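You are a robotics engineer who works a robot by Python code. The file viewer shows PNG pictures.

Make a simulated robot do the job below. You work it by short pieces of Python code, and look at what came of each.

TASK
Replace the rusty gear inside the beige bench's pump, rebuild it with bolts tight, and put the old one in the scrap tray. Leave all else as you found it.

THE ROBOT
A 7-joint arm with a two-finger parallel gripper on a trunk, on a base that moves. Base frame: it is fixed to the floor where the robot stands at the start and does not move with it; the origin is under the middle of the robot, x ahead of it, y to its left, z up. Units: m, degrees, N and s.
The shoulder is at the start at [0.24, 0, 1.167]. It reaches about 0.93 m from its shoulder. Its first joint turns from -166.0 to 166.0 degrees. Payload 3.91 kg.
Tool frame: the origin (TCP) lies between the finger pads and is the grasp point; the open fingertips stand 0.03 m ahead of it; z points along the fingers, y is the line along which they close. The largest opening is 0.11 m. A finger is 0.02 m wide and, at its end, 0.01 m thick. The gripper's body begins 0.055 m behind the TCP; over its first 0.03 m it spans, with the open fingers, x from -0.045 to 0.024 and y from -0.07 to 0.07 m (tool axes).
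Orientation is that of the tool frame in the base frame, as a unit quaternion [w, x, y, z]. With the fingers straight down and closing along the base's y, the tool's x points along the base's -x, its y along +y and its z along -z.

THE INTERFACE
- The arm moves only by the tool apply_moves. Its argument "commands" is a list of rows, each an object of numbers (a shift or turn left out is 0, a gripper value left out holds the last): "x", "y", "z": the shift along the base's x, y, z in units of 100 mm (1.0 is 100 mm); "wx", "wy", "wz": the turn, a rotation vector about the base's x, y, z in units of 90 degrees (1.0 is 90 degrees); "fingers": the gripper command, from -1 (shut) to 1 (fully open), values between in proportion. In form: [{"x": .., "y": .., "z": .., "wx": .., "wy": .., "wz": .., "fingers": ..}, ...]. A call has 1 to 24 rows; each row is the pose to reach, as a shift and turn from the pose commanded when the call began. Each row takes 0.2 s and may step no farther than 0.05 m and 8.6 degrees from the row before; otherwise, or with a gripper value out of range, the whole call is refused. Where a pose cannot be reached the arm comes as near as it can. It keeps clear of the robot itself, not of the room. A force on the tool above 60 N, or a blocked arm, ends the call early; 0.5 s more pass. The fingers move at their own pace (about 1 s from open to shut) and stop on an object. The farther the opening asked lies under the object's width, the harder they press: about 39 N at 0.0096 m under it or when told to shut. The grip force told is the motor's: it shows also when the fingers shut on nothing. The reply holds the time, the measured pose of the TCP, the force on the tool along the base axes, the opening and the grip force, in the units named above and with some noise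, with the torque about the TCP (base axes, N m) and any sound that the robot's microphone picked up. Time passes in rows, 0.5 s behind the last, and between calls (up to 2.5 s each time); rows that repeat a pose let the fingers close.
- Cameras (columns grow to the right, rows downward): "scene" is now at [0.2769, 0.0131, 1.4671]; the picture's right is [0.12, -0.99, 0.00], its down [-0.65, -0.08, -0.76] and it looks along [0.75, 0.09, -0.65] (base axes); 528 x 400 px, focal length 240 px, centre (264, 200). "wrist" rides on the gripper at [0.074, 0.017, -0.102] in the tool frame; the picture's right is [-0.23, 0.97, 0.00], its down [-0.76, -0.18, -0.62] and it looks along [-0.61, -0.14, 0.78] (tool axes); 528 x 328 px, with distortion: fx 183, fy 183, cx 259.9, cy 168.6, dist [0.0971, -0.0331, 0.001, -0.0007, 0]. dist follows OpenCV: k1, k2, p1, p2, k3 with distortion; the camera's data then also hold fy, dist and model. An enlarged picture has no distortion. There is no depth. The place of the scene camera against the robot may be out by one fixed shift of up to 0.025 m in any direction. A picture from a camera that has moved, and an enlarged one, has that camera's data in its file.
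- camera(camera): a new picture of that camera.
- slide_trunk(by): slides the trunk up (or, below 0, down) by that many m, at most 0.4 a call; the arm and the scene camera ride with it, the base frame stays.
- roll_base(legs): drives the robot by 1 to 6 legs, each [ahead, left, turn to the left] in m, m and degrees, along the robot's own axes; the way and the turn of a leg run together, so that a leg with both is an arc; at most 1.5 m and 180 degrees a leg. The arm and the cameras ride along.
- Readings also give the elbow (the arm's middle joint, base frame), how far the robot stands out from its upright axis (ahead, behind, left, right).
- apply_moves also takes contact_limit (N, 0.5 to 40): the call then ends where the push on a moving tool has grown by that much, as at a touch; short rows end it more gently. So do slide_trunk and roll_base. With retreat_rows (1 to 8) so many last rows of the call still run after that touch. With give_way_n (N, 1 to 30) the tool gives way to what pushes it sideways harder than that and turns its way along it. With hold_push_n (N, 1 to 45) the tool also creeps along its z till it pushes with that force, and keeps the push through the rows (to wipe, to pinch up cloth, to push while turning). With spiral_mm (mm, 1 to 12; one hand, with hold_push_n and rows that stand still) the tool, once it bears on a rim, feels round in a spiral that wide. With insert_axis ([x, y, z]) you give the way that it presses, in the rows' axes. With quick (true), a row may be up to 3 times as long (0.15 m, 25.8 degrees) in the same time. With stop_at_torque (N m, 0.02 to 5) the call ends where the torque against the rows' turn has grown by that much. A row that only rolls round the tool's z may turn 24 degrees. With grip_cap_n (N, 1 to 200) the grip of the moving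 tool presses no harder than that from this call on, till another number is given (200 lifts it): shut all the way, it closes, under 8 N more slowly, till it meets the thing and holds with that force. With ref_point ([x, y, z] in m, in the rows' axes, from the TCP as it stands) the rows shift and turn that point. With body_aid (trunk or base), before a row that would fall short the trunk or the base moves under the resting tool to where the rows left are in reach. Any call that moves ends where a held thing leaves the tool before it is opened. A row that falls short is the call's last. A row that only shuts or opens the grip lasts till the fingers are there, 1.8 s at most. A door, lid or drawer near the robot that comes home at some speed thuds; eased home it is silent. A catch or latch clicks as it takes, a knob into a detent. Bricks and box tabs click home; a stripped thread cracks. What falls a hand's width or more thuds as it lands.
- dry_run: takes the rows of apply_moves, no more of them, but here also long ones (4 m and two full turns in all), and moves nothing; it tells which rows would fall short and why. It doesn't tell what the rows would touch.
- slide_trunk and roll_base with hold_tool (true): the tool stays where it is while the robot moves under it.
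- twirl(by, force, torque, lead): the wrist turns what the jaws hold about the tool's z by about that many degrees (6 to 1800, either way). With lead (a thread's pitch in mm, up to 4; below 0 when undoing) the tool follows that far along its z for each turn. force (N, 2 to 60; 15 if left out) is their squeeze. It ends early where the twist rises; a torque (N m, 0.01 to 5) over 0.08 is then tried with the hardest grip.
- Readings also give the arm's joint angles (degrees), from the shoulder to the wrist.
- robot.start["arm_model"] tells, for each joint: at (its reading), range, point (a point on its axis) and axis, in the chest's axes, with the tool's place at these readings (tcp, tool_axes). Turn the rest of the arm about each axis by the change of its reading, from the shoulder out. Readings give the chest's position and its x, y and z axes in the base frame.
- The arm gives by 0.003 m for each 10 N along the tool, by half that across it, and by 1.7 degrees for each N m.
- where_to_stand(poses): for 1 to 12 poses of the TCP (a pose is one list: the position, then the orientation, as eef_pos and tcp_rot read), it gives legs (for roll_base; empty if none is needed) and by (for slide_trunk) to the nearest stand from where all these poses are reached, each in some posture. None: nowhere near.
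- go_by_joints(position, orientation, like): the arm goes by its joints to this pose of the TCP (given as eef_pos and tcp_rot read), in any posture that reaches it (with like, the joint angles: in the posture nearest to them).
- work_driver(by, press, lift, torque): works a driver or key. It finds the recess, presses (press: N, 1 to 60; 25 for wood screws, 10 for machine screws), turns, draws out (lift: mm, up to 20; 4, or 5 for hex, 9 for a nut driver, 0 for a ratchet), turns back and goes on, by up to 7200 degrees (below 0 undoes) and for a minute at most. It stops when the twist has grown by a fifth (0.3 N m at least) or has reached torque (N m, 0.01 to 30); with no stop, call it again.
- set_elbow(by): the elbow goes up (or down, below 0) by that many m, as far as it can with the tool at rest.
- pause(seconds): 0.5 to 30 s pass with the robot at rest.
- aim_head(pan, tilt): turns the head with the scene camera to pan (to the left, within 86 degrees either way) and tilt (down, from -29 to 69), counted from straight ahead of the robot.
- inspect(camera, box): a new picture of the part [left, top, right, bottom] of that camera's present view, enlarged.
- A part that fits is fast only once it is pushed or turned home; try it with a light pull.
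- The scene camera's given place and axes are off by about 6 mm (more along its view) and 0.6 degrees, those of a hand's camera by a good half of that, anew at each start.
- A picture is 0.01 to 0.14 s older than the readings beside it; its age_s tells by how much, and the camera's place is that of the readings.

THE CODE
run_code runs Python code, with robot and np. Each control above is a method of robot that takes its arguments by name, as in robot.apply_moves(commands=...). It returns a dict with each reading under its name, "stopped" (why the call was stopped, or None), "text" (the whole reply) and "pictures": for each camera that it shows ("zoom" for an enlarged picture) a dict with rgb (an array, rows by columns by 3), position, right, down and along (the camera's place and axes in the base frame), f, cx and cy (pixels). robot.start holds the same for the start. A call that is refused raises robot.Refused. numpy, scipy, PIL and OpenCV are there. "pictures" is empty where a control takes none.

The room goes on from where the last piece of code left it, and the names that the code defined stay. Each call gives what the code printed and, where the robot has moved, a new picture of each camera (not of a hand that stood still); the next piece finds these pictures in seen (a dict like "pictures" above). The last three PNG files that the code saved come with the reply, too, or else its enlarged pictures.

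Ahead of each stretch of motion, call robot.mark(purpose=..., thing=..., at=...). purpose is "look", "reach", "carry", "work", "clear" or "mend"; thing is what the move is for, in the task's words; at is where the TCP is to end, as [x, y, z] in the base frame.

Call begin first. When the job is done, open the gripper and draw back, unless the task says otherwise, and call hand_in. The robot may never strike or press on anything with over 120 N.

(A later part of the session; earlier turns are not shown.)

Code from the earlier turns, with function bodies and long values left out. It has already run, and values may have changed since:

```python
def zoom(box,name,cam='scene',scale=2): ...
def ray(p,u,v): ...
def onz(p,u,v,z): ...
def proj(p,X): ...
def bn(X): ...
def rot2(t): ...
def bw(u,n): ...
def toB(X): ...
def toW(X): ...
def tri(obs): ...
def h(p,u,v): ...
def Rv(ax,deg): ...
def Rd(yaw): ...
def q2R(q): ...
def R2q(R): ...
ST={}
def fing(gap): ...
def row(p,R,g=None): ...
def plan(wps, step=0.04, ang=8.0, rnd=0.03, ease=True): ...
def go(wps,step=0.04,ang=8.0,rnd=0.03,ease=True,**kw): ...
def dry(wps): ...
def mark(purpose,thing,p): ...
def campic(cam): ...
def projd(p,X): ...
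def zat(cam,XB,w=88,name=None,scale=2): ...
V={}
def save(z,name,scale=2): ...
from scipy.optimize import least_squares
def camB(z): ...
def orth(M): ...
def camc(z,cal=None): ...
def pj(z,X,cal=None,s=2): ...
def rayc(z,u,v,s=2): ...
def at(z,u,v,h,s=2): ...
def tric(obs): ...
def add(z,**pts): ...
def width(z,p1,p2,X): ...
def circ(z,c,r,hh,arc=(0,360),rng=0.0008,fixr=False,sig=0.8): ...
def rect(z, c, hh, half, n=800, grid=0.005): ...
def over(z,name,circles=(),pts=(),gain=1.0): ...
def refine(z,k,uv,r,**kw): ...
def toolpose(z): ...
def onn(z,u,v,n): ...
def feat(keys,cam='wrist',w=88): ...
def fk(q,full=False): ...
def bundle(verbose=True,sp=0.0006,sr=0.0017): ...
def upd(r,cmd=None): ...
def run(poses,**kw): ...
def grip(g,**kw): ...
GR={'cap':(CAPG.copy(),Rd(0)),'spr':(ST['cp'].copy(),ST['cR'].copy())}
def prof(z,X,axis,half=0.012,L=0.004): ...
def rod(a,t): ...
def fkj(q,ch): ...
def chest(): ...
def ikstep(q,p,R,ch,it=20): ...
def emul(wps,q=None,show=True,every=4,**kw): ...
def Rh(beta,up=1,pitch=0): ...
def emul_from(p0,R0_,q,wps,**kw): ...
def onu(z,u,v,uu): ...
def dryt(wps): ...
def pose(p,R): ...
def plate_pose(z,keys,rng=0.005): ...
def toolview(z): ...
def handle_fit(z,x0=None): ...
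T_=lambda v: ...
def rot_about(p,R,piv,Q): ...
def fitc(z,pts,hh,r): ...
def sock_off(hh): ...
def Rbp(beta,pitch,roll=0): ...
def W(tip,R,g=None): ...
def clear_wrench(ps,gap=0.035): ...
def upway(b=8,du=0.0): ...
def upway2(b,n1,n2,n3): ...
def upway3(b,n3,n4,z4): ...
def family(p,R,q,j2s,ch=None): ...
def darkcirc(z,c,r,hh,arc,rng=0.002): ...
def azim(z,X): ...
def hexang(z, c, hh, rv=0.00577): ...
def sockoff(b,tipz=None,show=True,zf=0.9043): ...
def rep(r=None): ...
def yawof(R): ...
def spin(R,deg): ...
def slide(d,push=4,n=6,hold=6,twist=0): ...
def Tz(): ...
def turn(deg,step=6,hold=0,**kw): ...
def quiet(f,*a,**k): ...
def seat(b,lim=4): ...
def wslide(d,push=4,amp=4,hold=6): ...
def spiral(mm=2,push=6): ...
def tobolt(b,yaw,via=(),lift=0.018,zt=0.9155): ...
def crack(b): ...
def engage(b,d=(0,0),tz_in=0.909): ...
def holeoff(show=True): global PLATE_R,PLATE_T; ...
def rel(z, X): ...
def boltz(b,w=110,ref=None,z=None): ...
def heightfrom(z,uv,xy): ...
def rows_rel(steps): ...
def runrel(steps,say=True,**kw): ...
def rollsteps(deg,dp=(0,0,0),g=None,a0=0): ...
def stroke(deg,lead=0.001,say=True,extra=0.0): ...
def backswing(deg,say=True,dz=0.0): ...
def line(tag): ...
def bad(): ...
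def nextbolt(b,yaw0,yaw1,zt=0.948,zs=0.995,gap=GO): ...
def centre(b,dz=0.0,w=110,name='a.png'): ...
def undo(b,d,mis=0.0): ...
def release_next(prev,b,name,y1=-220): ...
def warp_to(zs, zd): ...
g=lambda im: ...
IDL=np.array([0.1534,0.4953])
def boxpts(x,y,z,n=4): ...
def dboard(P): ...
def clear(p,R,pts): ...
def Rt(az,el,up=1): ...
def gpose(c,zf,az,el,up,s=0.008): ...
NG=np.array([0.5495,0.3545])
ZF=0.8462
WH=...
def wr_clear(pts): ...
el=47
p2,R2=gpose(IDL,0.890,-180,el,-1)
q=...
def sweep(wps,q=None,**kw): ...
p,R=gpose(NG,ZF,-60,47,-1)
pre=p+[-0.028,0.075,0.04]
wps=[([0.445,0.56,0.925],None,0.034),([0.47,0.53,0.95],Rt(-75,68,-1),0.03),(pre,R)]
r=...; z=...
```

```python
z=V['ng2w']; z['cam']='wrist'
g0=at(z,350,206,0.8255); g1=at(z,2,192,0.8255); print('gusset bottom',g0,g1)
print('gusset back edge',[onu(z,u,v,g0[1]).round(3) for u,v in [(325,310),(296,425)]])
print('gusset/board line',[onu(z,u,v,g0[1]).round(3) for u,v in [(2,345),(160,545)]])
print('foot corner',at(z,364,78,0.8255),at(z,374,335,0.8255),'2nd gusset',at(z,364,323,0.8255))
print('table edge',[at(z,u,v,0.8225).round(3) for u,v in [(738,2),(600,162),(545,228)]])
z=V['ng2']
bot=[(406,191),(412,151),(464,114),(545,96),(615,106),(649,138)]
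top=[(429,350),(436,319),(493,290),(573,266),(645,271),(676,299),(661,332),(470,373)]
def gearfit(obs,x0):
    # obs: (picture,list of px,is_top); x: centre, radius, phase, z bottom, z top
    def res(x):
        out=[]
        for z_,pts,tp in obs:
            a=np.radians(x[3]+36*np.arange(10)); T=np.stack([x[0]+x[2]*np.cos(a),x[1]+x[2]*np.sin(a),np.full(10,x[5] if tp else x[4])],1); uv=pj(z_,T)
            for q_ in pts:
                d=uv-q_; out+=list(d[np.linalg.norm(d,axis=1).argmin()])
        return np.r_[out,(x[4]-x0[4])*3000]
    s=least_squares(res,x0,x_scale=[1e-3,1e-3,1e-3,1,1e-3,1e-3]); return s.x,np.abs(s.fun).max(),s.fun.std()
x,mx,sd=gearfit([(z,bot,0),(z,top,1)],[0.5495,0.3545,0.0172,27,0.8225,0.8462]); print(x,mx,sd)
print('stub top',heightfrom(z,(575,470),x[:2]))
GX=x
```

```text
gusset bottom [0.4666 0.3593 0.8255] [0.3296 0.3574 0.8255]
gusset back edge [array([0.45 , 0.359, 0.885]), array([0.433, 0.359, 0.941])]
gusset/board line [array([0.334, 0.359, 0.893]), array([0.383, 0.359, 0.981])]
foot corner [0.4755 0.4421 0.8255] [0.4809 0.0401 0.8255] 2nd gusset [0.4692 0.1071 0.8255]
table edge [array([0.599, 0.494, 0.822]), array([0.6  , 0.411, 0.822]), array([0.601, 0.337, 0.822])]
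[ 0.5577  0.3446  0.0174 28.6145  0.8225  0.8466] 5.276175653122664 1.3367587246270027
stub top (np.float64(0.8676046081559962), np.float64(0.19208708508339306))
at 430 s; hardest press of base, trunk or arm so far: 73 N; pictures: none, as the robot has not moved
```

```python
z=V['ng2w']; pt,Rt_=toolpose(z)
for u,v in [(830,437),(760,355),(188,520),(243,436),(826,452)]:
    o,d=rayc(z,u,v); ot=Rt_.T@(o-pt); dt=Rt_.T@d
    print((ot+dt*(0.022-ot[0])/dt[0]).round(4))
top1=[(322,257),(402,211),(527,187),(623,177),(665,207),(637,245),(433,321),(358,318)]
def gearfit2(obs,x0,wz=3000):
    def res(x):
        out=[]
        for z_,pts,tp in obs:
            a=np.radians(x[3]+36*np.arange(10)); T=np.stack([x[0]+x[2]*np.cos(a),x[1]+x[2]*np.sin(a),np.full(10,x[5] if tp else x[4])],1); uv=pj(z_,T)
            for q_ in pts:
                d=uv-q_; out+=list(d[np.linalg.norm(d,axis=1).argmin()])
        return np.r_[out,(x[4]-x0[4])*wz]
    s=least_squares(res,x0,x_scale=[1e-3,1e-3,1e-3,1,1e-3,1e-3]); return s.x,np.abs(s.fun).max(),s.fun.std()
print(gearfit2([(V['ng1'],top1,1),(V['ng1'],[(166,70),(237,25)],0)],[0.5495,0.3545,0.0172,27,0.8225,0.8462]))
print(tric([(V['ng1'],647,441),(V['ng2'],575,470)]),tric([(V['ng1'],166,70),(V['ng2'],412,151)]))
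GU=np.array([[0.4666,0.359,0.8255],[0.405,0.359,1.035]])
def dgus(P):
    e=GU[1]-GU[0]; L=np.linalg.norm(e); e/=L; nn=np.array([e[2],0,-e[0]]); d=P-GU[0]
    return np.hypot(np.maximum(d@nn,0),np.maximum(np.abs(d[:,1]+0.002)-0.002,0))+np.maximum(d@e-L,0)
_db=dboard
def dboard(P,_db=_db): return np.minimum(_db(P),dgus(P))
NG=np.array([0.556,0.3465])
for el in (42,45,47,50):
    for az in (-52,-56,-60):
        p,R=gpose(NG,0.8466,az,el,-1); o=emul([(p,R)],show=False); print(el,az,{k:round(float(v),3) for k,v in clear(p,R,o[-1][2]).items()})
```

```text
[ 0.022   0.0547 -0.0727]
[ 0.022   0.0548 -0.0544]
[ 0.022  -0.0543 -0.073 ]
[ 0.022  -0.0553 -0.0536]
[ 0.022   0.0528 -0.075 ]
(array([ 0.5492,  0.355 ,  0.0168, 28.5329,  0.8225,  0.846 ]), np.float64(9.266594018496107), np.float64(3.663815938310219))
(array([0.5603, 0.3391, 0.8632]), [2.3, 2.3]) (array([0.5436, 0.34  , 0.816 ]), [2.1, 2.1])
42 -52 {'hb': 0.008, 'fb': 0.014, 'wall': 0.019, 'low': 0.87}
42 -56 {'hb': 0.014, 'fb': 0.024, 'wall': 0.014, 'low': 0.87}
42 -60 {'hb': 0.02, 'fb': 0.031, 'wall': 0.009, 'low': 0.87}
45 -52 {'hb': 0.004, 'fb': 0.009, 'wall': 0.017, 'low': 0.878}
45 -56 {'hb': 0.014, 'fb': 0.018, 'wall': 0.012, 'low': 0.878}
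45 -60 {'hb': 0.02, 'fb': 0.024, 'wall': 0.007, 'low': 0.878}
47 -52 {'hb': 0.002, 'fb': 0.005, 'wall': 0.015, 'low': 0.883}
47 -56 {'hb': 0.012, 'fb': 0.013, 'wall': 0.011, 'low': 0.883}
47 -60 {'hb': 0.021, 'fb': 0.02, 'wall': 0.006, 'low': 0.883}
50 -52 {'hb': -0.0, 'fb': -0.0, 'wall': 0.013, 'low': 0.891}
50 -56 {'hb': 0.009, 'fb': 0.006, 'wall': 0.008, 'low': 0.891}
50 -60 {'hb': 0.018, 'fb': 0.012, 'wall': 0.004, 'low': 0.891}
at 430 s; hardest press of base, trunk or arm so far: 73 N; pictures: none, as the robot has not moved
```

```python
ST['K']=0.6
p,R=gpose(NG,0.8466,-59,47,-1)
hd=np.array([np.cos(np.radians(-59)),np.sin(np.radians(-59)),0])
mid=p-hd*0.028+[0.003,0,0.010]
o,C=sweep([(mid,R)])
r=go([(mid,R)],step=0.012,contact_limit=None) if False else go([(mid,R)],step=0.012)
V['ng3']=zat('wrist',[*NG,0.85],w=130,name='b.png')
z=zat('scene',[0.45,0.46,1.0],w=130,name='c.png')
```

```text
rows 3 {'hb': 0.024, 'fb': 0.034, 'wall': 0.018, 'low': 0.893} wrench 0.075 err 0.0000 q [ -28.   81.   97.   61. -110.  -42.   38.] j2max 82.0
   track err mm [-0.8 -1.8 -0.6] deg [-0.08 -0.16 -0.18]
t 431.6 p [0.536  0.3815 0.8888] cp [0.5363 0.3823 0.889 ] yaw -59.2 z [ 0.351 -0.587 -0.73 ] F [0.7 0.4 0.4] T [-0.02 -0.02  0.  ] gap 0.0297 0.1
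   q [-28.2, 80.7, 97.0, 61.4, -110.4, -41.9, 38.2] elbow [0.153 0.673 1.11 ] trunk [-0.684, -0.002]
at 432 s; hardest press of base, trunk or arm so far: 73 N; pictures: scene, wrist, b.png, c.png
```

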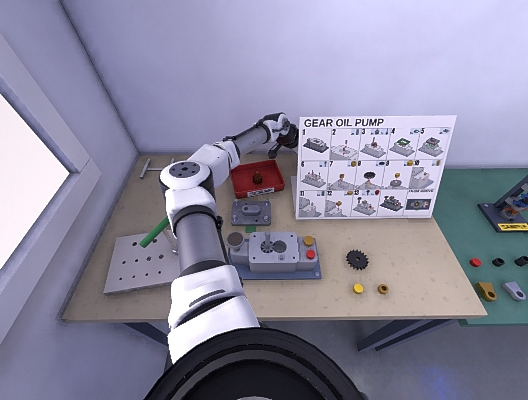

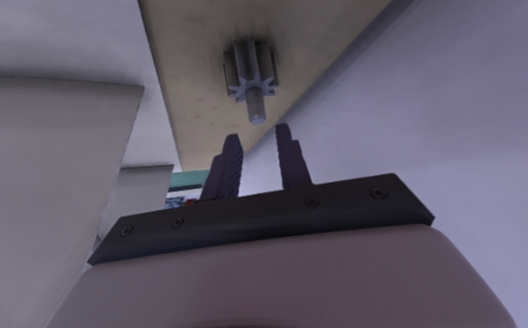

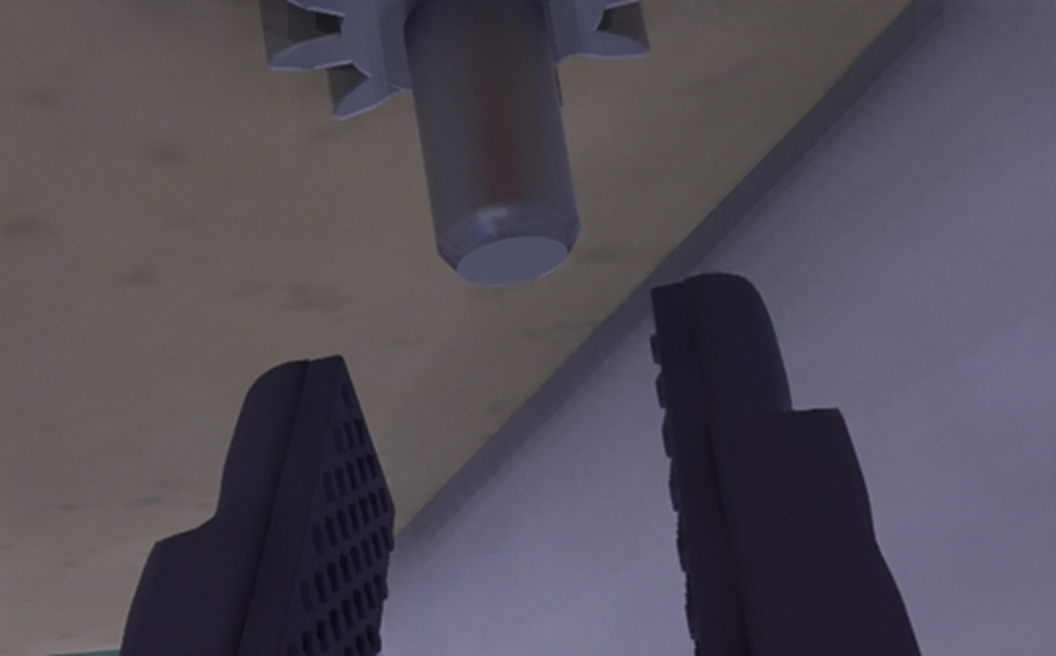

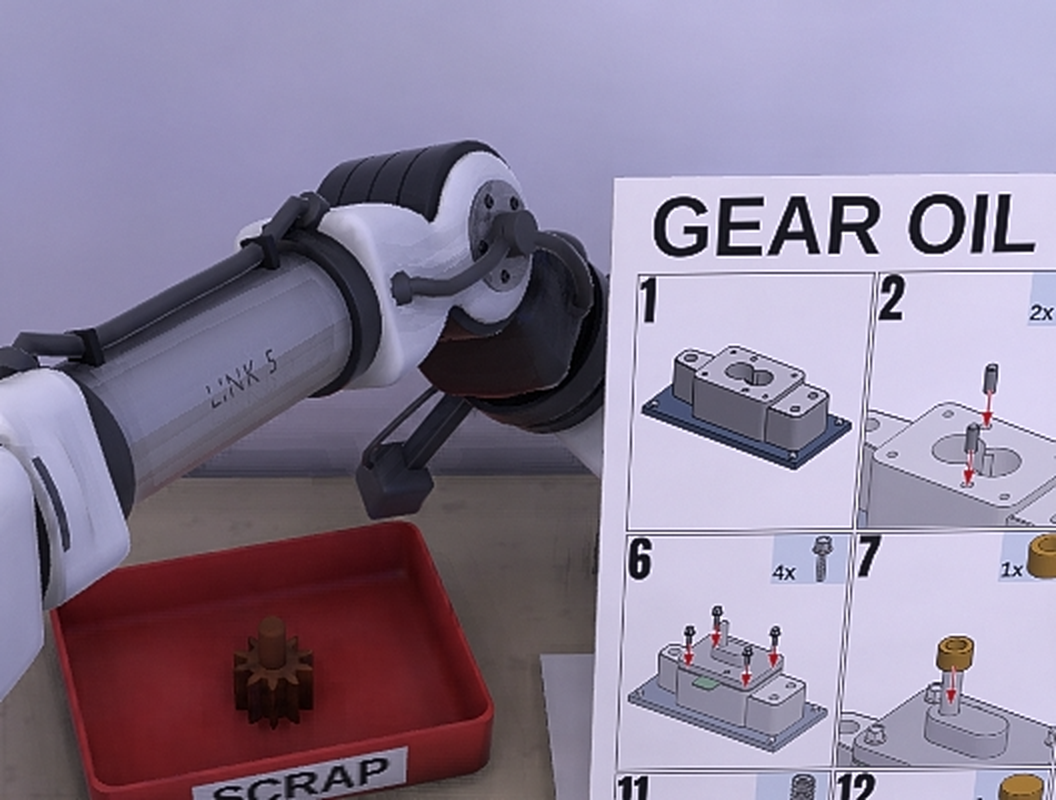

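```python
zf=zoom([0,0,528,328],'a.png','wrist'); zf['cam']='wrist'; V['ng3w']=zf
z=zoom([187,20,317,101],'b.png','wrist'); z['cam']='wrist'; V['ng3b']=z
print(camc(z),toolpose(z))
print(camc(V['ng2']))
print(pj(zf,[*NG,0.85]),pj(V['ng3'],[*NG,0.85]),pj(zf,[0.4666,0.359,0.8255]))
print(tric([(V['ng3'],513,260),(V['ng2'],575,470)]))
```

```text
(array([0.4877, 0.4995, 0.9152]), array([[ 0.923 , -0.0853,  0.3752],
       [ 0.3526, -0.203 , -0.9135],
       [ 0.1541,  0.9754, -0.1573]])) (array([0.5358, 0.3815, 0.889 ]), array([[-0.373 ,  0.8594,  0.3497],
       [ 0.6271,  0.5113, -0.5877],
       [-0.6838,  0.0001, -0.7296]]))
(array([0.467 , 0.5582, 0.9471]), array([[ 0.9273, -0.09  ,  0.3633],
       [ 0.3402, -0.2018, -0.9184],
       [ 0.156 ,  0.9753, -0.1565]]))
[503.2502 267.4645] [518.4518 316.2009] [283.6674 193.1651]
(array([0.4487, 0.5936, 0.9599]), [3.1, 3.1])
at 432 s; hardest press of base, trunk or arm so far: 73 N; pictures: a.png, b.png
```

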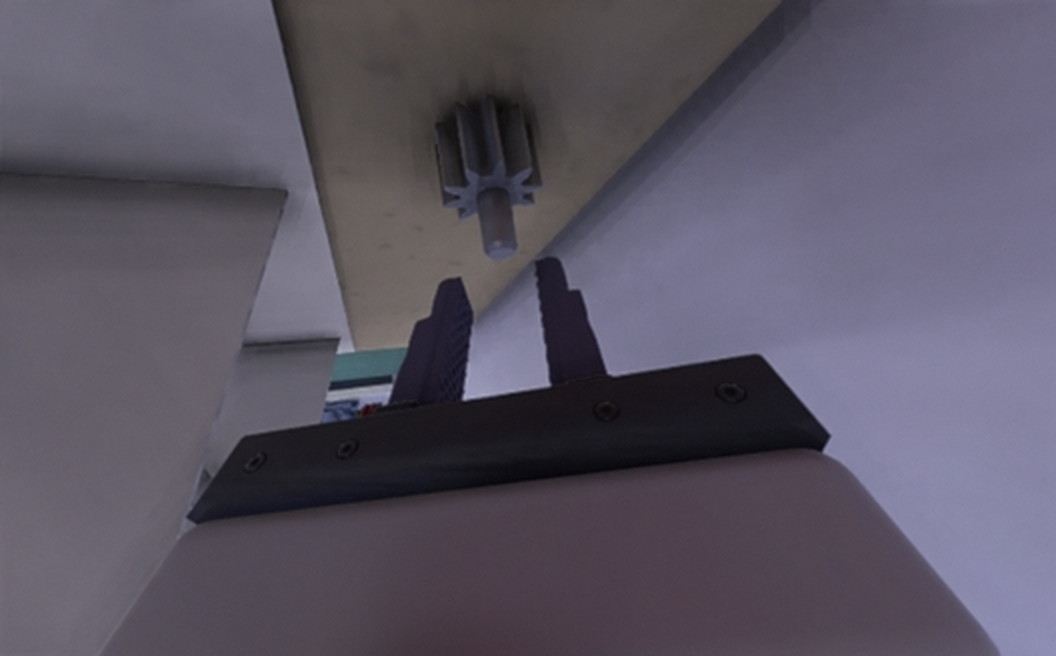

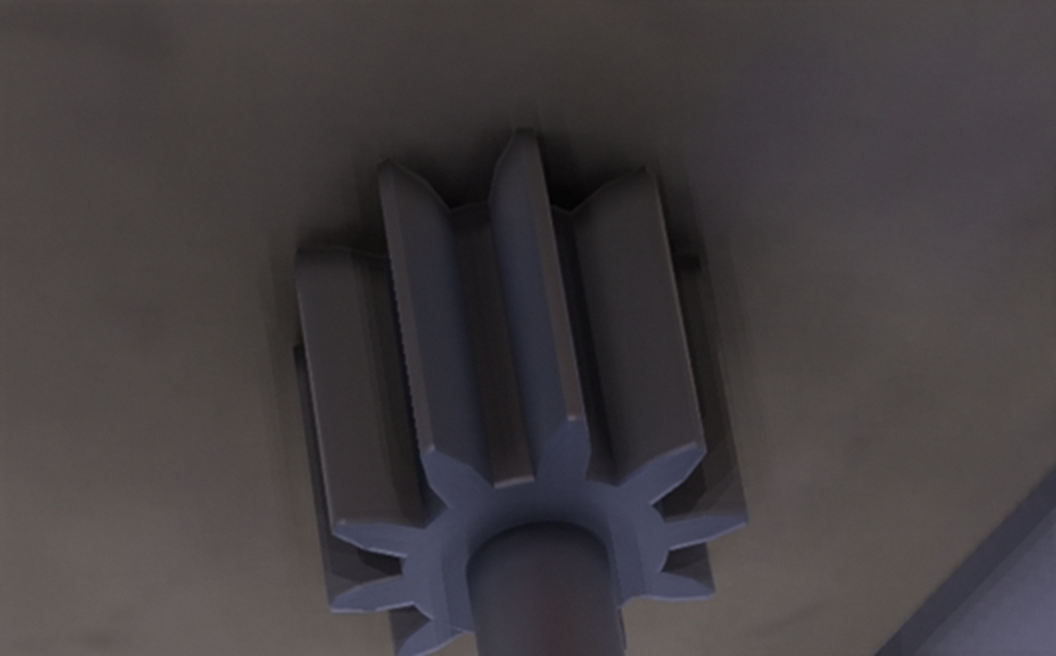

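```python
z=V['ng3b']
bot3=[(294,347),(298,253),(384,160),(524,128),(650,167),(703,257)]
top3=[(331,605),(336,528),(428,452),(576,420),(702,449),(746,520),(713,594)]
for x0 in ([0.535,0.395,0.0174,28,0.8225,0.8465],):
    print(gearfit2([(z,bot3,0),(z,top3,1)],x0))
print([at(z,u,v,0.8225).round(4) for u,v in bot3])
print([at(V['ng2'],u,v,0.8225).round(4) for u,v in bot])
print(z['f'],z['cx'],z['cy'],V['ng2']['f'],V['ng2']['cx'],V['ng2']['cy'],V['ng2w']['f'],V['ng2w']['cx'],V['ng2w']['cy'])
print(at(V['ng2w'],497,212,0.8225),at(V['ng3w'],488,100,0.8225))
print([at(V['ng3w'],u,v,0.8225).round(3) for u,v in [(782,2),(600,185),(530,258)]])
```

```text
(array([ 0.5338,  0.3968,  0.0171, 27.6538,  0.8225,  0.846 ]), np.float64(4.17433839822138), np.float64(1.4424134675964413))
[array([0.5185, 0.3892, 0.8225]), array([0.5171, 0.3992, 0.8225]), array([0.5216, 0.4088, 0.8225]), array([0.5309, 0.4135, 0.8225]), array([0.5414, 0.4122, 0.8225]), array([0.5493, 0.4049, 0.8225])]
[array([0.5423, 0.3364, 0.8225]), array([0.5404, 0.347 , 0.8225]), array([0.545 , 0.3565, 0.8225]), array([0.5547, 0.3616, 0.8225]), array([0.5652, 0.3602, 0.8225]), array([0.5731, 0.3528, 0.8225])]
760.0 295.2 596.6 886.6 291.6 391.1 179.9 252.6 173.0
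[0.5564 0.3556 0.8225] [0.5311 0.4113 0.8225]
[array([0.599, 0.457, 0.822]), array([0.598, 0.377, 0.822]), array([0.598, 0.298, 0.822])]
at 432 s; hardest press of base, trunk or arm so far: 73 N; pictures: none, as the robot has not moved
```

```python
HAND=np.vstack([boxpts((-0.01,0.01),(-0.032,0.032),(-0.055,0.03)),boxpts((-0.024,0.024),(-0.057,0.057),(-0.12,-0.055)),boxpts((-0.047,-0.024),(-0.04,0.04),(-0.128,-0.065)),
   [[0.078,0.017,-0.112,0.022],[0.05,0.017,-0.12,0.015]],[[0,0,z_,0.04] for z_ in np.linspace(-0.12,-0.2,6)],[[0,0,-0.205,0.052]]])
NG=np.array([0.5338,0.3968])
for el in (47,55,60,65,70):
    for az in (-45,-50,-59,-68,-76):
        p,R=gpose(NG,0.846,az,el,-1); o=emul([(p,R)],show=False); print(el,az,{k:round(float(v),3) for k,v in clear(p,R,o[-1][2]).items()},o[-1][0].round(),'%.4f'%o[-1][1])
z=V['open2']
old=[(627,479),(724,448),(779,372),(775,277),(709,208),(611,181),(516,207),(459,285),(462,376),(528,451)]
P=np.array([at(z,u,v,0.8895)[:2] for u,v in old]); c=P.mean(0); a=np.degrees(np.arctan2(*(P-c).T[::-1])); print('old',c,np.linalg.norm(P-c,axis=1).mean(),((a+18)%36-18).round(1))
z=V['pocket_s']
drv=[(164,337),(195,421),(281,475),(389,473),(470,417),(496,330),(461,241),(194,248)]
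P=np.array([at(z,u,v,0.8895)[:2] for u,v in drv]); s=least_squares(lambda x:np.linalg.norm(P-x[:2],axis=1)-x[2],[0.153,0.526,0.017],x_scale=0.001); a=np.degrees(np.arctan2(*(P-s.x[:2]).T[::-1])); print('drive',s.x,(a%36).round(1))
z=zoom([187,20,317,101],'b.png','wrist')
```

```text
47 -45 {'hb': 0.012, 'fb': 0.024, 'wall': 0.04, 'low': 0.885} [-33.  87. 109.  74. -99. -28.   8.] 0.0000
47 -50 {'hb': 0.024, 'fb': 0.036, 'wall': 0.038, 'low': 0.885} [ -33.   84.  104.   71. -103.  -33.   21.] 0.0000
47 -59 {'hb': 0.044, 'fb': 0.056, 'wall': 0.037, 'low': 0.885} [ -32.   80.   98.   65. -110.  -42.   39.] 0.0000
47 -68 {'hb': 0.05, 'fb': 0.072, 'wall': 0.031, 'low': 0.885} [ -29.   77.   93.   57. -115.  -51.   55.] 0.0000
47 -76 {'hb': 0.051, 'fb': 0.08, 'wall': 0.024, 'low': 0.885} [ -25.   77.   89.   47. -119.  -59.   67.] 0.0000
55 -45 {'hb': -0.002, 'fb': 0.01, 'wall': 0.04, 'low': 0.905} [ -29.   89.  109.   70. -101.  -37.    8.] 0.0000
55 -50 {'hb': 0.008, 'fb': 0.02, 'wall': 0.038, 'low': 0.905} [ -29.   87.  106.   67. -104.  -41.   18.] 0.0000
55 -59 {'hb': 0.026, 'fb': 0.038, 'wall': 0.035, 'low': 0.905} [ -28.   84.  101.   61. -109.  -47.   35.] 0.0000
55 -68 {'hb': 0.043, 'fb': 0.05, 'wall': 0.028, 'low': 0.905} [ -26.   81.   96.   54. -113.  -54.   50.] 0.0000
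55 -76 {'hb': 0.051, 'fb': 0.057, 'wall': 0.022, 'low': 0.905} [ -23.   80.   93.   46. -116.  -61.   62.] 0.0000
60 -45 {'hb': -0.009, 'fb': 0.003, 'wall': 0.04, 'low': 0.917} [ -26.   90.  109.   66. -103.  -43.    9.] 0.0000
60 -50 {'hb': 0.0, 'fb': 0.012, 'wall': 0.039, 'low': 0.917} [ -26.   88.  107.   64. -105.  -46.   18.] 0.0000
60 -59 {'hb': 0.017, 'fb': 0.025, 'wall': 0.031, 'low': 0.917} [ -25.   86.  102.   59. -109.  -51.   33.] 0.0000
60 -68 {'hb': 0.032, 'fb': 0.036, 'wall': 0.025, 'low': 0.917} [ -23.   84.   99.   52. -112.  -57.   47.] 0.0000
60 -76 {'hb': 0.046, 'fb': 0.042, 'wall': 0.02, 'low': 0.917} [ -20.   82.   96.   45. -114.  -63.   59.] 0.0000
65 -45 {'hb': -0.012, 'fb': -0.006, 'wall': 0.039, 'low': 0.921} [ -23.   91.  109.   62. -105.  -49.   10.] 0.0000
65 -50 {'hb': -0.004, 'fb': 0.001, 'wall': 0.034, 'low': 0.921} [ -23.   89.  107.   60. -106.  -51.   18.] 0.0000
65 -59 {'hb': 0.01, 'fb': 0.013, 'wall': 0.028, 'low': 0.921} [ -22.   87.  104.   55. -109.  -55.   32.] 0.0000
65 -68 {'hb': 0.024, 'fb': 0.021, 'wall': 0.022, 'low': 0.921} [ -20.   85.  101.   49. -111.  -60.   45.] 0.0000
65 -76 {'hb': 0.037, 'fb': 0.026, 'wall': 0.019, 'low': 0.921} [ -18.   84.   98.   43. -113.  -65.   57.] 0.0000
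70 -45 {'hb': -0.008, 'fb': -0.012, 'wall': 0.033, 'low': 0.925} [ -20.   91.  110.   57. -106.  -55.   12.] 0.0000
70 -50 {'hb': -0.002, 'fb': -0.008, 'wall': 0.03, 'low': 0.925} [ -19.   90.  108.   55. -107.  -56.   19.] 0.0000
70 -59 {'hb': 0.009, 'fb': -0.0, 'wall': 0.024, 'low': 0.925} [ -19.   88.  105.   51. -109.  -60.   31.] 0.0000
70 -68 {'hb': 0.021, 'fb': 0.007, 'wall': 0.02, 'low': 0.925} [ -17.   87.  102.   46. -110.  -64.   44.] 0.0000
70 -76 {'hb': 0.032, 'fb': 0.009, 'wall': 0.017, 'low': 0.925} [ -15.   85.  100.   40. -112.  -68.   55.] 0.0000
old [0.1547 0.4958] 0.017650957345191075 [0.4 0.4 0.5 1.6 0.5 0.5 0.  1.6 1.2 1.3]
drive [0.1546 0.5263 0.0177] [20.5 18.6 18.6 19.9 19.3 18.5 19.5 19.7]
at 432 s; hardest press of base, trunk or arm so far: 73 N; pictures: b.png
```

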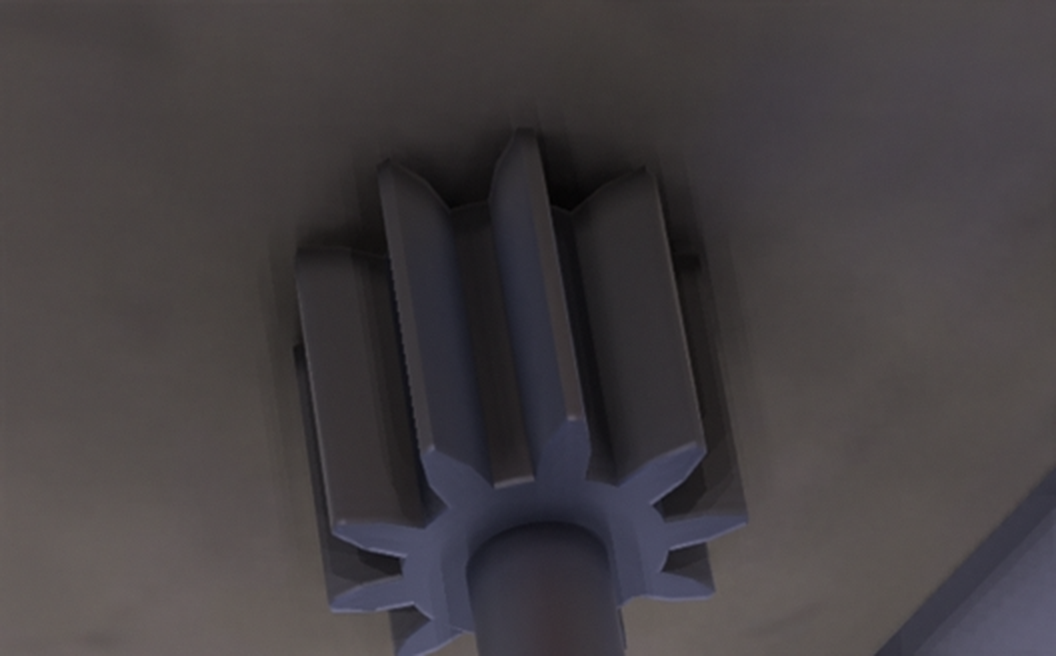

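```python
EL=62; AZ=-77
p,R=gpose(NG,0.846,AZ,EL,-1,s=0.012); print(p)
mark('reach','new gear',p)
pre=p-R[:,2]*0.022
def fing_clear(p_,R_,gap,c,zt=0.868,zf=0.846):
    g=np.array(np.meshgrid(np.linspace(-0.01,0.01,5),[-gap/2-0.012,-gap/2,gap/2,gap/2+0.012],np.linspace(-0.03,0.03,25))).reshape(3,-1).T; X=p_+g@R_.T
    rr=np.linalg.norm(X[:,:2]-c,axis=1)
    return min(np.hypot(np.maximum(rr-0.006,0),np.maximum(X[:,2]-zt,0)).min(),np.hypot(np.maximum(rr-0.0175,0),np.maximum(X[:,2]-zf,0)).min())
wps=[(ST['cp']+[-0.003,0.012,0.012],Rt(-65,52,-1),0.036),(pre,R)]
o,C=sweep(wps,step=0.012,ang=5,rnd=0.006); print([round(float(fing_clear(a,b,0.03,NG)),4) for a,b,_ in plan(wps,step=0.012,ang=5,rnd=0.006)])
r=go(wps,step=0.012,ang=5,rnd=0.006)
V['ng4']=zat('wrist',[*NG,0.848],w=130,name='b.png')
z=zat('scene',[0.45,0.46,1.0],w=130,name='c.png')
```

```text
[0.5319 0.405  0.8812]
rows 6 {'hb': 0.025, 'fb': 0.035, 'wall': 0.021, 'low': 0.904} wrench 0.086 err 0.0000 q [ -21.   85.   96.   46. -114.  -65.   59.] j2max 85.0
[0.013, 0.0123, 0.0103, 0.0088, 0.0106, 0.0115]
   track err mm [0.4 1.9 0.3] deg [-0.26  0.19  0.15]
t 433.2 p [0.53   0.417  0.9009] cp [0.5298 0.4162 0.9008] yaw -76.8 z [ 0.104 -0.461 -0.881] F [-1.   0.1  0.3] T [-0.    0.01 -0.03] gap 0.0361 0.0
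   q [-20.7, 84.0, 94.8, 45.2, -113.2, -66.3, 58.6] elbow [0.171 0.632 1.131] trunk [-0.684, -0.002]
at 433 s; hardest press of base, trunk or arm so far: 73 N; pictures: scene, wrist, b.png, c.png
```

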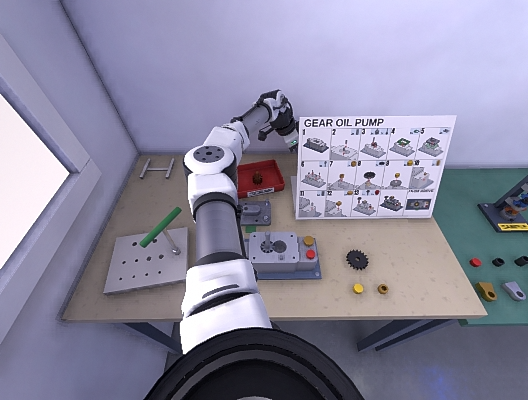

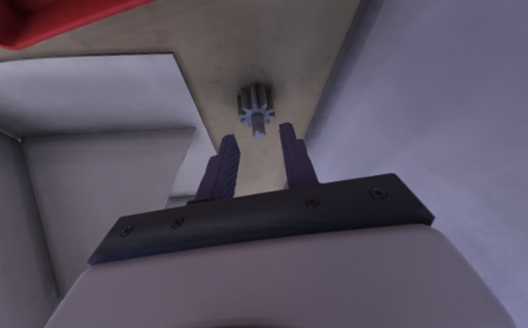

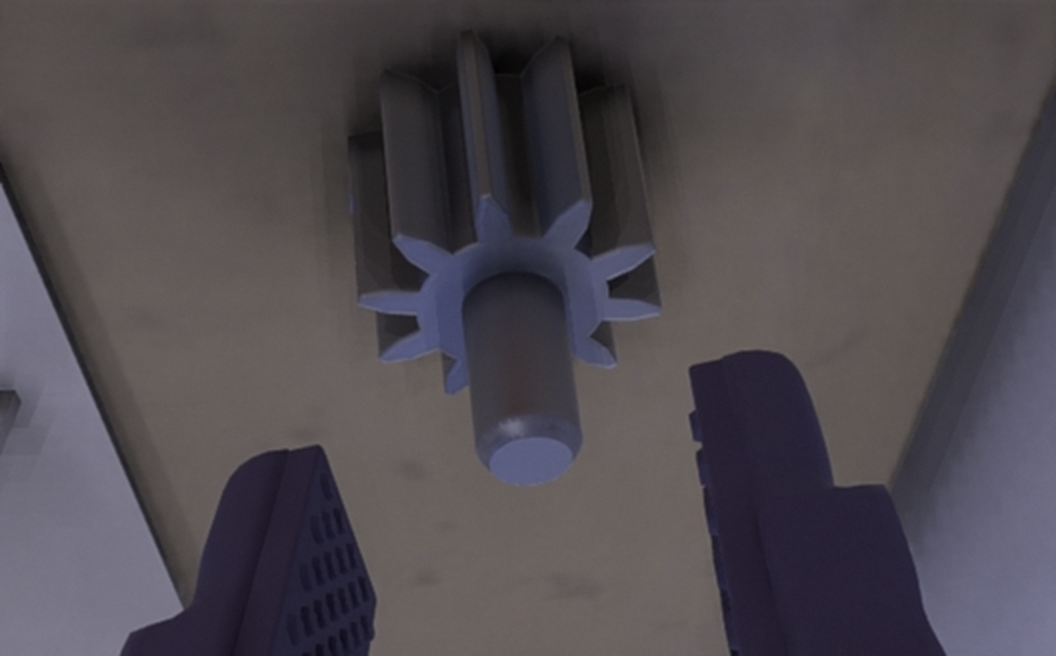

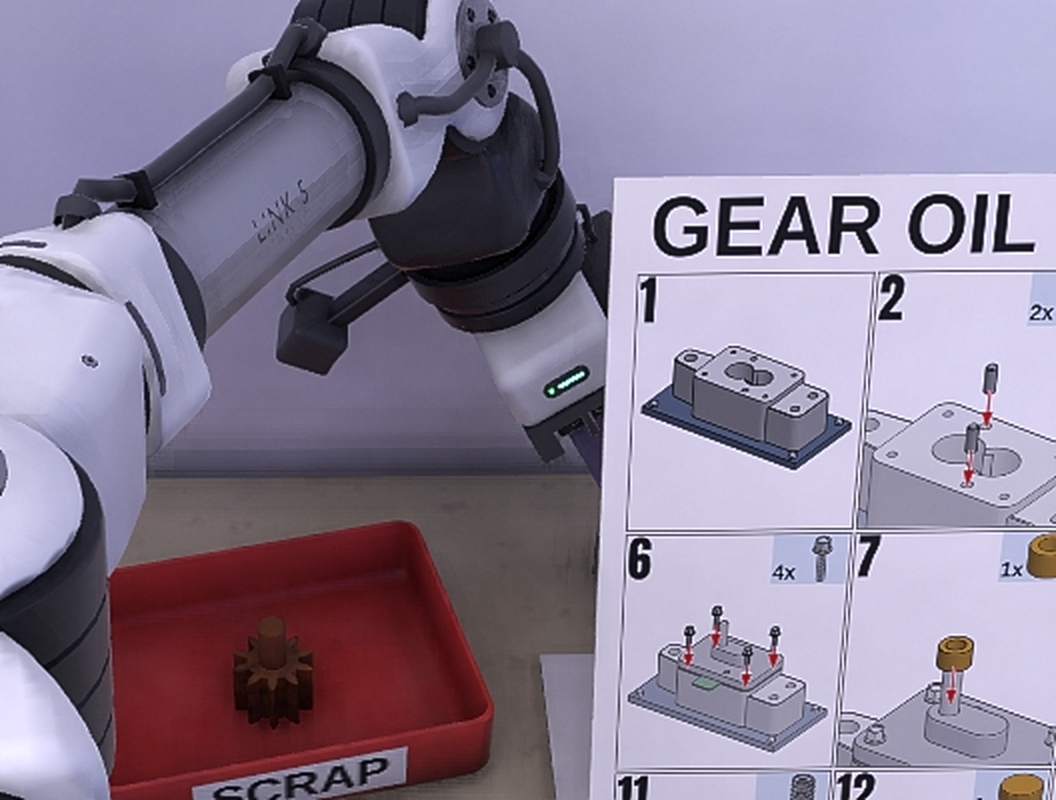

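```python
z=V['ng4']
bot4=[(348,141),(383,72),(468,31),(564,37),(628,87)]
top4=[(449,392),(382,357),(359,301),(396,238),(487,196),(586,201),(653,247),(660,310),(614,364)]
x,mx,sd=gearfit2([(z,bot4,0),(z,top4,1)],[*NG,0.0173,28,0.8225,0.846]); print(x,mx,sd)
print('stub',heightfrom(z,(531,461),x[:2]), tric([(V['ng3'],513,260),(z,531,461)]))
print(toolpose(z)[0],ST['p'],ST['cp'])
GX=x
```

```text
[ 0.5341  0.3964  0.0174 27.7426  0.8225  0.8461] 1.8148275538397343 0.7877296773978127
stub (np.float64(0.867307544552643), np.float64(0.002304174326918333)) (array([0.5343, 0.3954, 0.8663]), [0.3, 0.3])
[0.5294 0.4166 0.9014] [0.53   0.417  0.9009] [0.5298 0.4162 0.9008]
at 433 s; hardest press of base, trunk or arm so far: 73 N; pictures: none, as the robot has not moved
```

```python
ST['K']=0.4
NG=GX[:2]+[0.0003,0.0]
p,R=gpose(NG,0.8455,AZ,EL,-1,s=0.012)
r=go([(p,R,0.024)],step=0.008)
V['ng5']=zat('wrist',[*NG,0.848],w=130,name='a.png')
r=grip(0.0)
GR['new']=(ST['p'].copy(),ST['R'].copy())
V['ng6']=zat('wrist',[*NG,0.848],w=130,name='b.png')
if 0.009<r['finger_gap']<0.013:
    mark('carry','new gear',[0.16,0.495,0.925])
    r=go([(ST['cp']+[-0.001,0.004,0.02],None)],step=0.01)
    V['ng7']=zat('wrist',[*NG,0.868],w=130,name='c.png')
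```

```text
track err mm [-0.7  0.5 -0.5] deg [ 0.29 -0.28  0.06]
t 434.5 p [0.5318 0.4051 0.8801] cp [0.5322 0.4048 0.8805] yaw -76.9 z [ 0.11  -0.453 -0.885] F [ 0.4  0.4 -0.8] T [ 0.04 -0.03 -0.01] gap 0.0239 0.0
   q [-18.5, 82.2, 94.7, 42.8, -111.9, -64.9, 59.2] elbow [0.172 0.618 1.118] trunk [-0.684, -0.002]
   track err mm [-0.3  0.4 -0.2] deg [ 0.17 -0.16  0.04]
t 435.2 p [0.5319 0.4052 0.8802] cp [0.5321 0.405  0.8804] yaw -76.9 z [ 0.11  -0.453 -0.885] F [-0.6 -0.8 -0.2] T [-0.02  0.05  0.  ] gap 0.0111 38.8
   q [-18.5, 82.2, 94.7, 42.8, -111.9, -64.9, 59.2] elbow [0.172 0.618 1.118] trunk [-0.684, -0.002]
   >> mean force: [-0.02, 0.19, 0.33]
   track err mm [ 0.7  0.5 -0.5] deg [ 0.08 -0.03 -0.04]
t 436.4 p [0.5318 0.4095 0.8999] cp [0.5314 0.4092 0.9002] yaw -77.0 z [ 0.109 -0.453 -0.885] F [-0.3 -0.3 -1.6] T [ 0.02  0.01 -0.02] gap 0.011 39.2
   q [-19.6, 84.6, 96.1, 44.7, -113.9, -65.3, 58.3] elbow [0.173 0.623 1.132] trunk [-0.684, -0.002]
at 436 s; hardest press of base, trunk or arm so far: 73 N; pictures: scene, wrist, a.png, b.png, c.png
```

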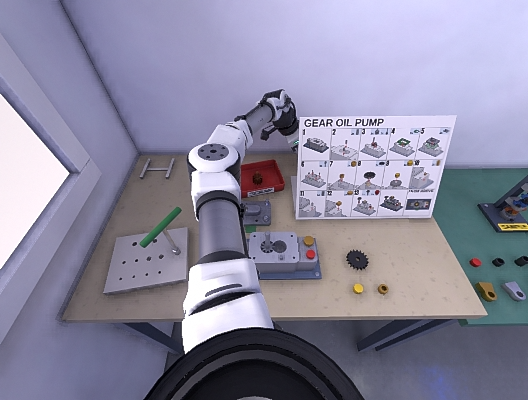

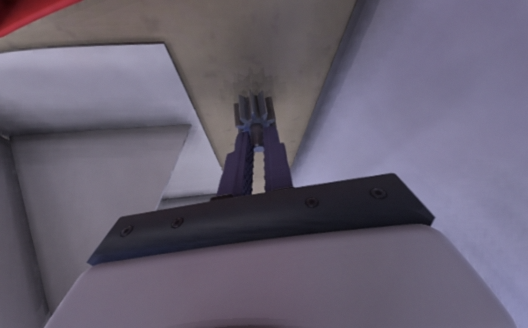

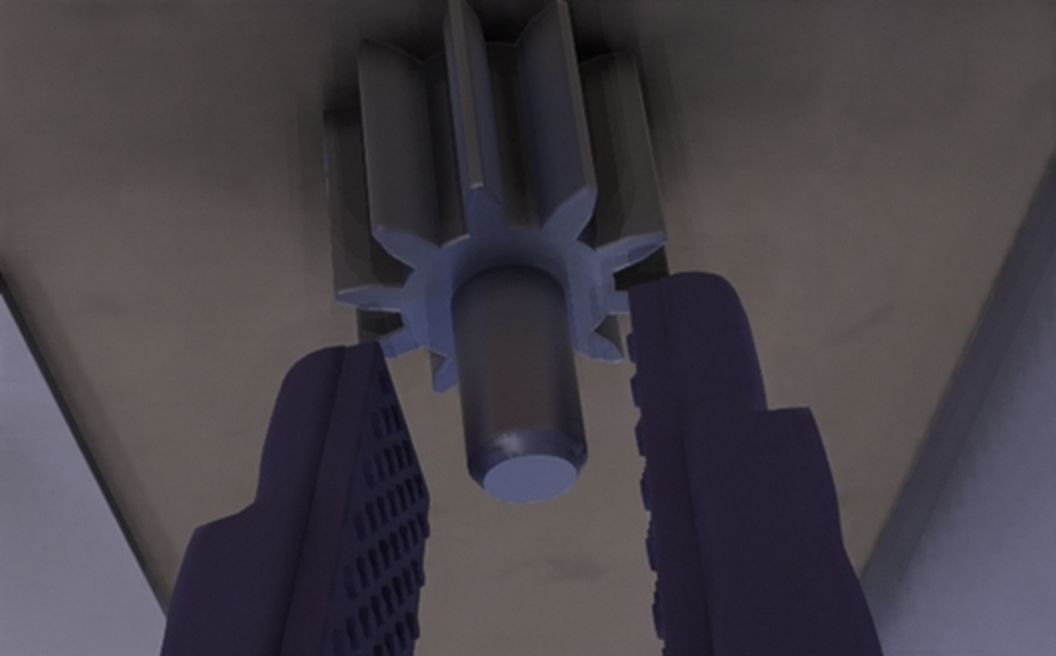

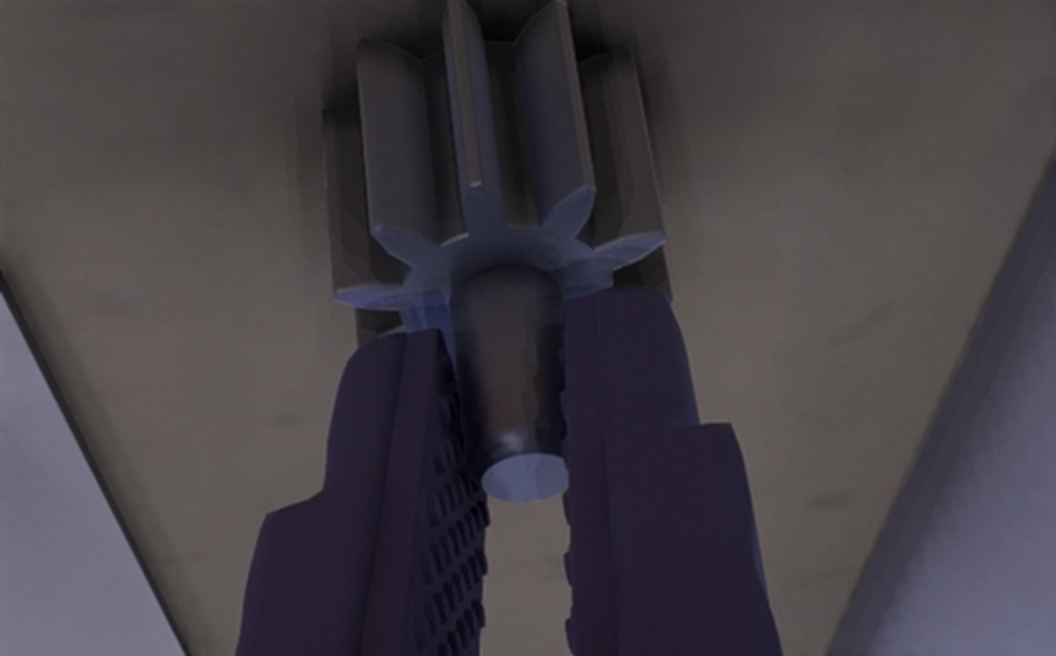

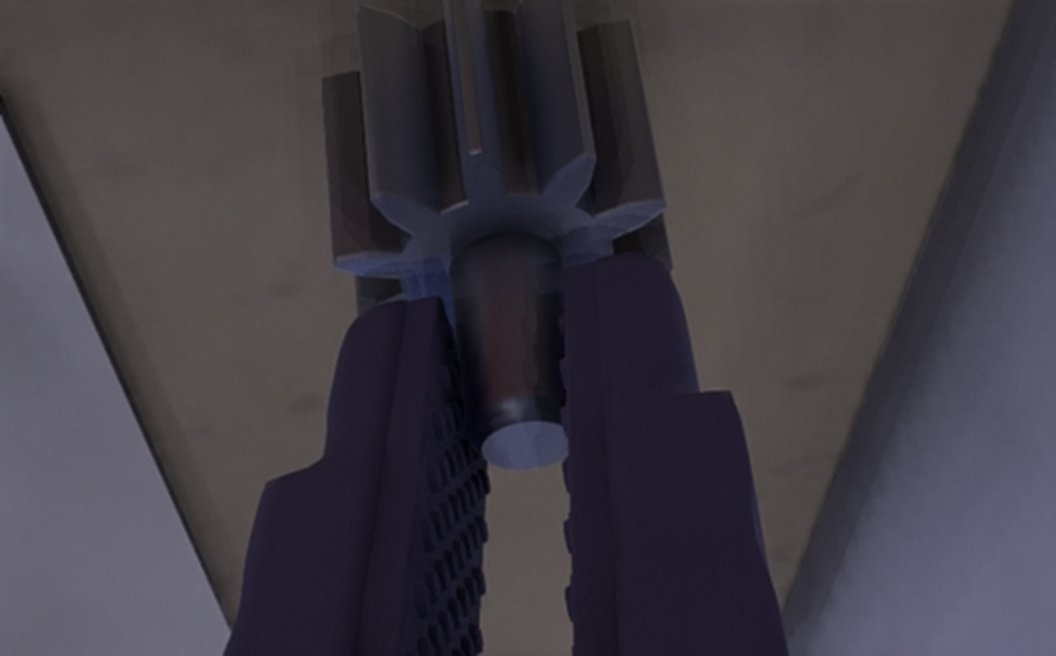

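```python
z=V['ng6']
bot6=[(322,110),(360,39),(631,47)]
top6=[(335,296),(372,232),(475,184),(590,187),(664,236)]
def gearfit3(z_,bot_,top_,x0,zb=0.8225,H=0.0236,rr=0.0174):
    def res(x):
        out=[]
        for pts,tp in ((bot_,0),(top_,1)):
            a=np.radians(x[2]+36*np.arange(10)); T=np.stack([x[0]+rr*np.cos(a),x[1]+rr*np.sin(a),np.full(10,x[3]+H*tp)],1); uv=pj(z_,T)
            for q_ in pts:
                d=uv-q_; out+=list(d[np.linalg.norm(d,axis=1).argmin()])
        return np.r_[out,(x[3]-zb)*3000]
    s=least_squares(res,[*x0,zb],x_scale=[1e-3,1e-3,1,1e-3]); return s.x,np.abs(s.fun).max(),s.fun.std()
x,mx,sd=gearfit3(z,bot6,top6,[*NG,28]); print(x,mx,sd)
pt,Rt_=toolpose(z)
GT=dict(c=Rt_.T@(np.array([x[0],x[1],x[3]])-pt),R=Rt_.T@Rv([0,0,1],x[2]))   # gear's bottom centre and axes in the tool frame
print(GT)
def gear_tcp(c,zb,phase):
    Rg=Rv([0,0,1],phase); R_=Rg@GT['R'].T; return np.r_[c,zb]-R_@GT['c'],R_
PH=27.74-98.7+ (x[2]-27.74)*0 
PH=1.0-72
p2,R2=gear_tcp(IDL,0.8985,PH); print(p2,R2[:,2],np.degrees(np.arctan2(R2[1,2],R2[0,2])))
Rm=lambda a: Rv([0,0,1],a)@ST['cR']
wps=[([0.505,0.50,0.965],Rm(-5)),([0.42,0.575,1.0],Rm(-28)),([0.30,0.56,1.01],Rm(-65)),(p2+[0.055,-0.004,0.045],R2),(p2+[0.004,-0.003,0.03],R2),(p2,R2)]
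o,C=sweep(wps,step=0.03,ang=7); print(np.round([c['hb'] for c in C],3)); print(o[-1][2][3])
ps=plan(wps,step=0.03,ang=7)
gb=np.array([a+b@GT['c'] for a,b,_ in ps]); print(np.c_[gb,np.linalg.norm(gb[:,:2]-[0.153,0.5255],axis=1)-0.0234].round(4)[-9:])
print([round(float(fing_clear(a,b,0.011,np.array([0.153,0.5255]),0.958,0.80)),4) for a,b,_ in ps[-6:]])
```

```text
[ 0.5338  0.397  28.2067  0.8226] 4.093632864557662 2.091347915078431
{'c': array([0.02  , 0.0003, 0.0554]), 'R': array([[ 0.233 ,  0.8533, -0.4664],
       [ 0.9654, -0.2606,  0.0056],
       [-0.1168, -0.4516, -0.8845]])}
[0.1615 0.4965 0.9568] [-0.465  -0.0366 -0.8845] -175.49607302737653
rows 22 {'hb': 0.046, 'fb': 0.05, 'wall': 0.023, 'low': 0.947} wrench 0.114 err 0.0000 q [ -54.   89.   95.  117. -113.  -97.  113.] j2max 93.0
[0.049 0.046 0.051 0.057 0.063 0.078 0.096 0.106 0.103 0.093 0.086 0.085 0.091 0.095 0.088 0.085 0.076 0.062 0.064 0.081 0.085 0.082]
[0.0616 0.8076 1.1628]
[[0.289  0.5481 0.9505 0.1144]
 [0.2708 0.5375 0.9495 0.095 ]
 [0.2536 0.5248 0.9479 0.0772]
 [0.2365 0.5122 0.9462 0.0612]
 [0.2196 0.5009 0.9443 0.0476]
 [0.1992 0.4932 0.9404 0.033 ]
 [0.1713 0.4921 0.932  0.0147]
 [0.1549 0.4941 0.9101 0.008 ]
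 [0.1534 0.4953 0.8985 0.0068]]
[0.0636, 0.0497, 0.0337, 0.0141, 0.0074, 0.006]
at 436 s; hardest press of base, trunk or arm so far: 73 N; pictures: none, as the robot has not moved
```

```python
def intool(z_,u,v,xx=0.01):
    pt,Rt_=toolpose(z_); o,d=rayc(z_,u,v); ot=Rt_.T@(o-pt); dt=Rt_.T@d; return (ot+dt*(xx-ot[0])/dt[0]).round(4)
z=V['ng6']
for u,v in [(566,301),(668,305),(698,424),(730,425),(757,550),(779,650),(437,328),(345,375),(324,490),(267,514),(240,650)]: print((u,v),intool(z,u,v))
z=V['tray_hov']
for u,v in [(553,297),(569,380),(440,318),(423,398)]: print((u,v),intool(z,u,v))
```

```text
(566, 301) [0.01   0.0067 0.0289]
(668, 305) [0.01   0.0163 0.0235]
(698, 424) [0.01   0.0173 0.0015]
(730, 425) [0.01   0.0198 0.0004]
(757, 550) [ 0.01    0.02   -0.0172]
(779, 650) [ 0.01    0.0202 -0.0286]
(437, 328) [ 0.01   -0.0063  0.029 ]
(345, 375) [ 0.01   -0.0151  0.0232]
(324, 490) [ 0.01   -0.0149  0.0029]
(267, 514) [ 0.01   -0.0197  0.0009]
(240, 650) [ 0.01   -0.019  -0.0176]
(553, 297) [ 0.01    0.0201 -0.0008]
(569, 380) [ 0.01    0.02   -0.0407]
(440, 318) [ 0.01   -0.02    0.0002]
(423, 398) [ 0.01   -0.0189 -0.0385]
at 436 s; hardest press of base, trunk or arm so far: 73 N; pictures: none, as the robot has not moved
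```

```python
ST['K']=0.5
p2,R2=gear_tcp(IDL+[0,-0.001],0.8985,PH)
wps=[([0.505,0.50,0.965],Rm(-5)),([0.42,0.575,1.0],Rm(-28)),([0.30,0.56,1.01],Rm(-65)),(p2+[0.06,-0.005,0.04],R2),(p2+[0.012,-0.004,0.022],R2),(p2,R2)]
r=go(wps,step=0.028,ang=7)
V['ins_w']=zat('wrist',[*IDL,0.895],w=130,name='a.png')
V['ins_s']=zat('scene',[0.153,0.503,0.895],w=44,name='b.png')
```

```text
track err mm [-0.3 -1.6  0.1] deg [ 0.12 -0.23  0.24]
t 441.5 p [0.1612 0.4939 0.9569] cp [0.1614 0.4947 0.9569] yaw -175.9 z [-0.461 -0.037 -0.886] F [-0.9 -0.7 -1.7] T [-0.01  0.01 -0.05] gap 0.011 39.2
   q [-54.1, 89.2, 94.3, 117.2, -112.9, -96.8, 111.8] elbow [0.063 0.808 1.163] trunk [-0.684, -0.002]
at 442 s; hardest press of base, trunk or arm so far: 73 N; pictures: scene, wrist, a.png, b.png
```

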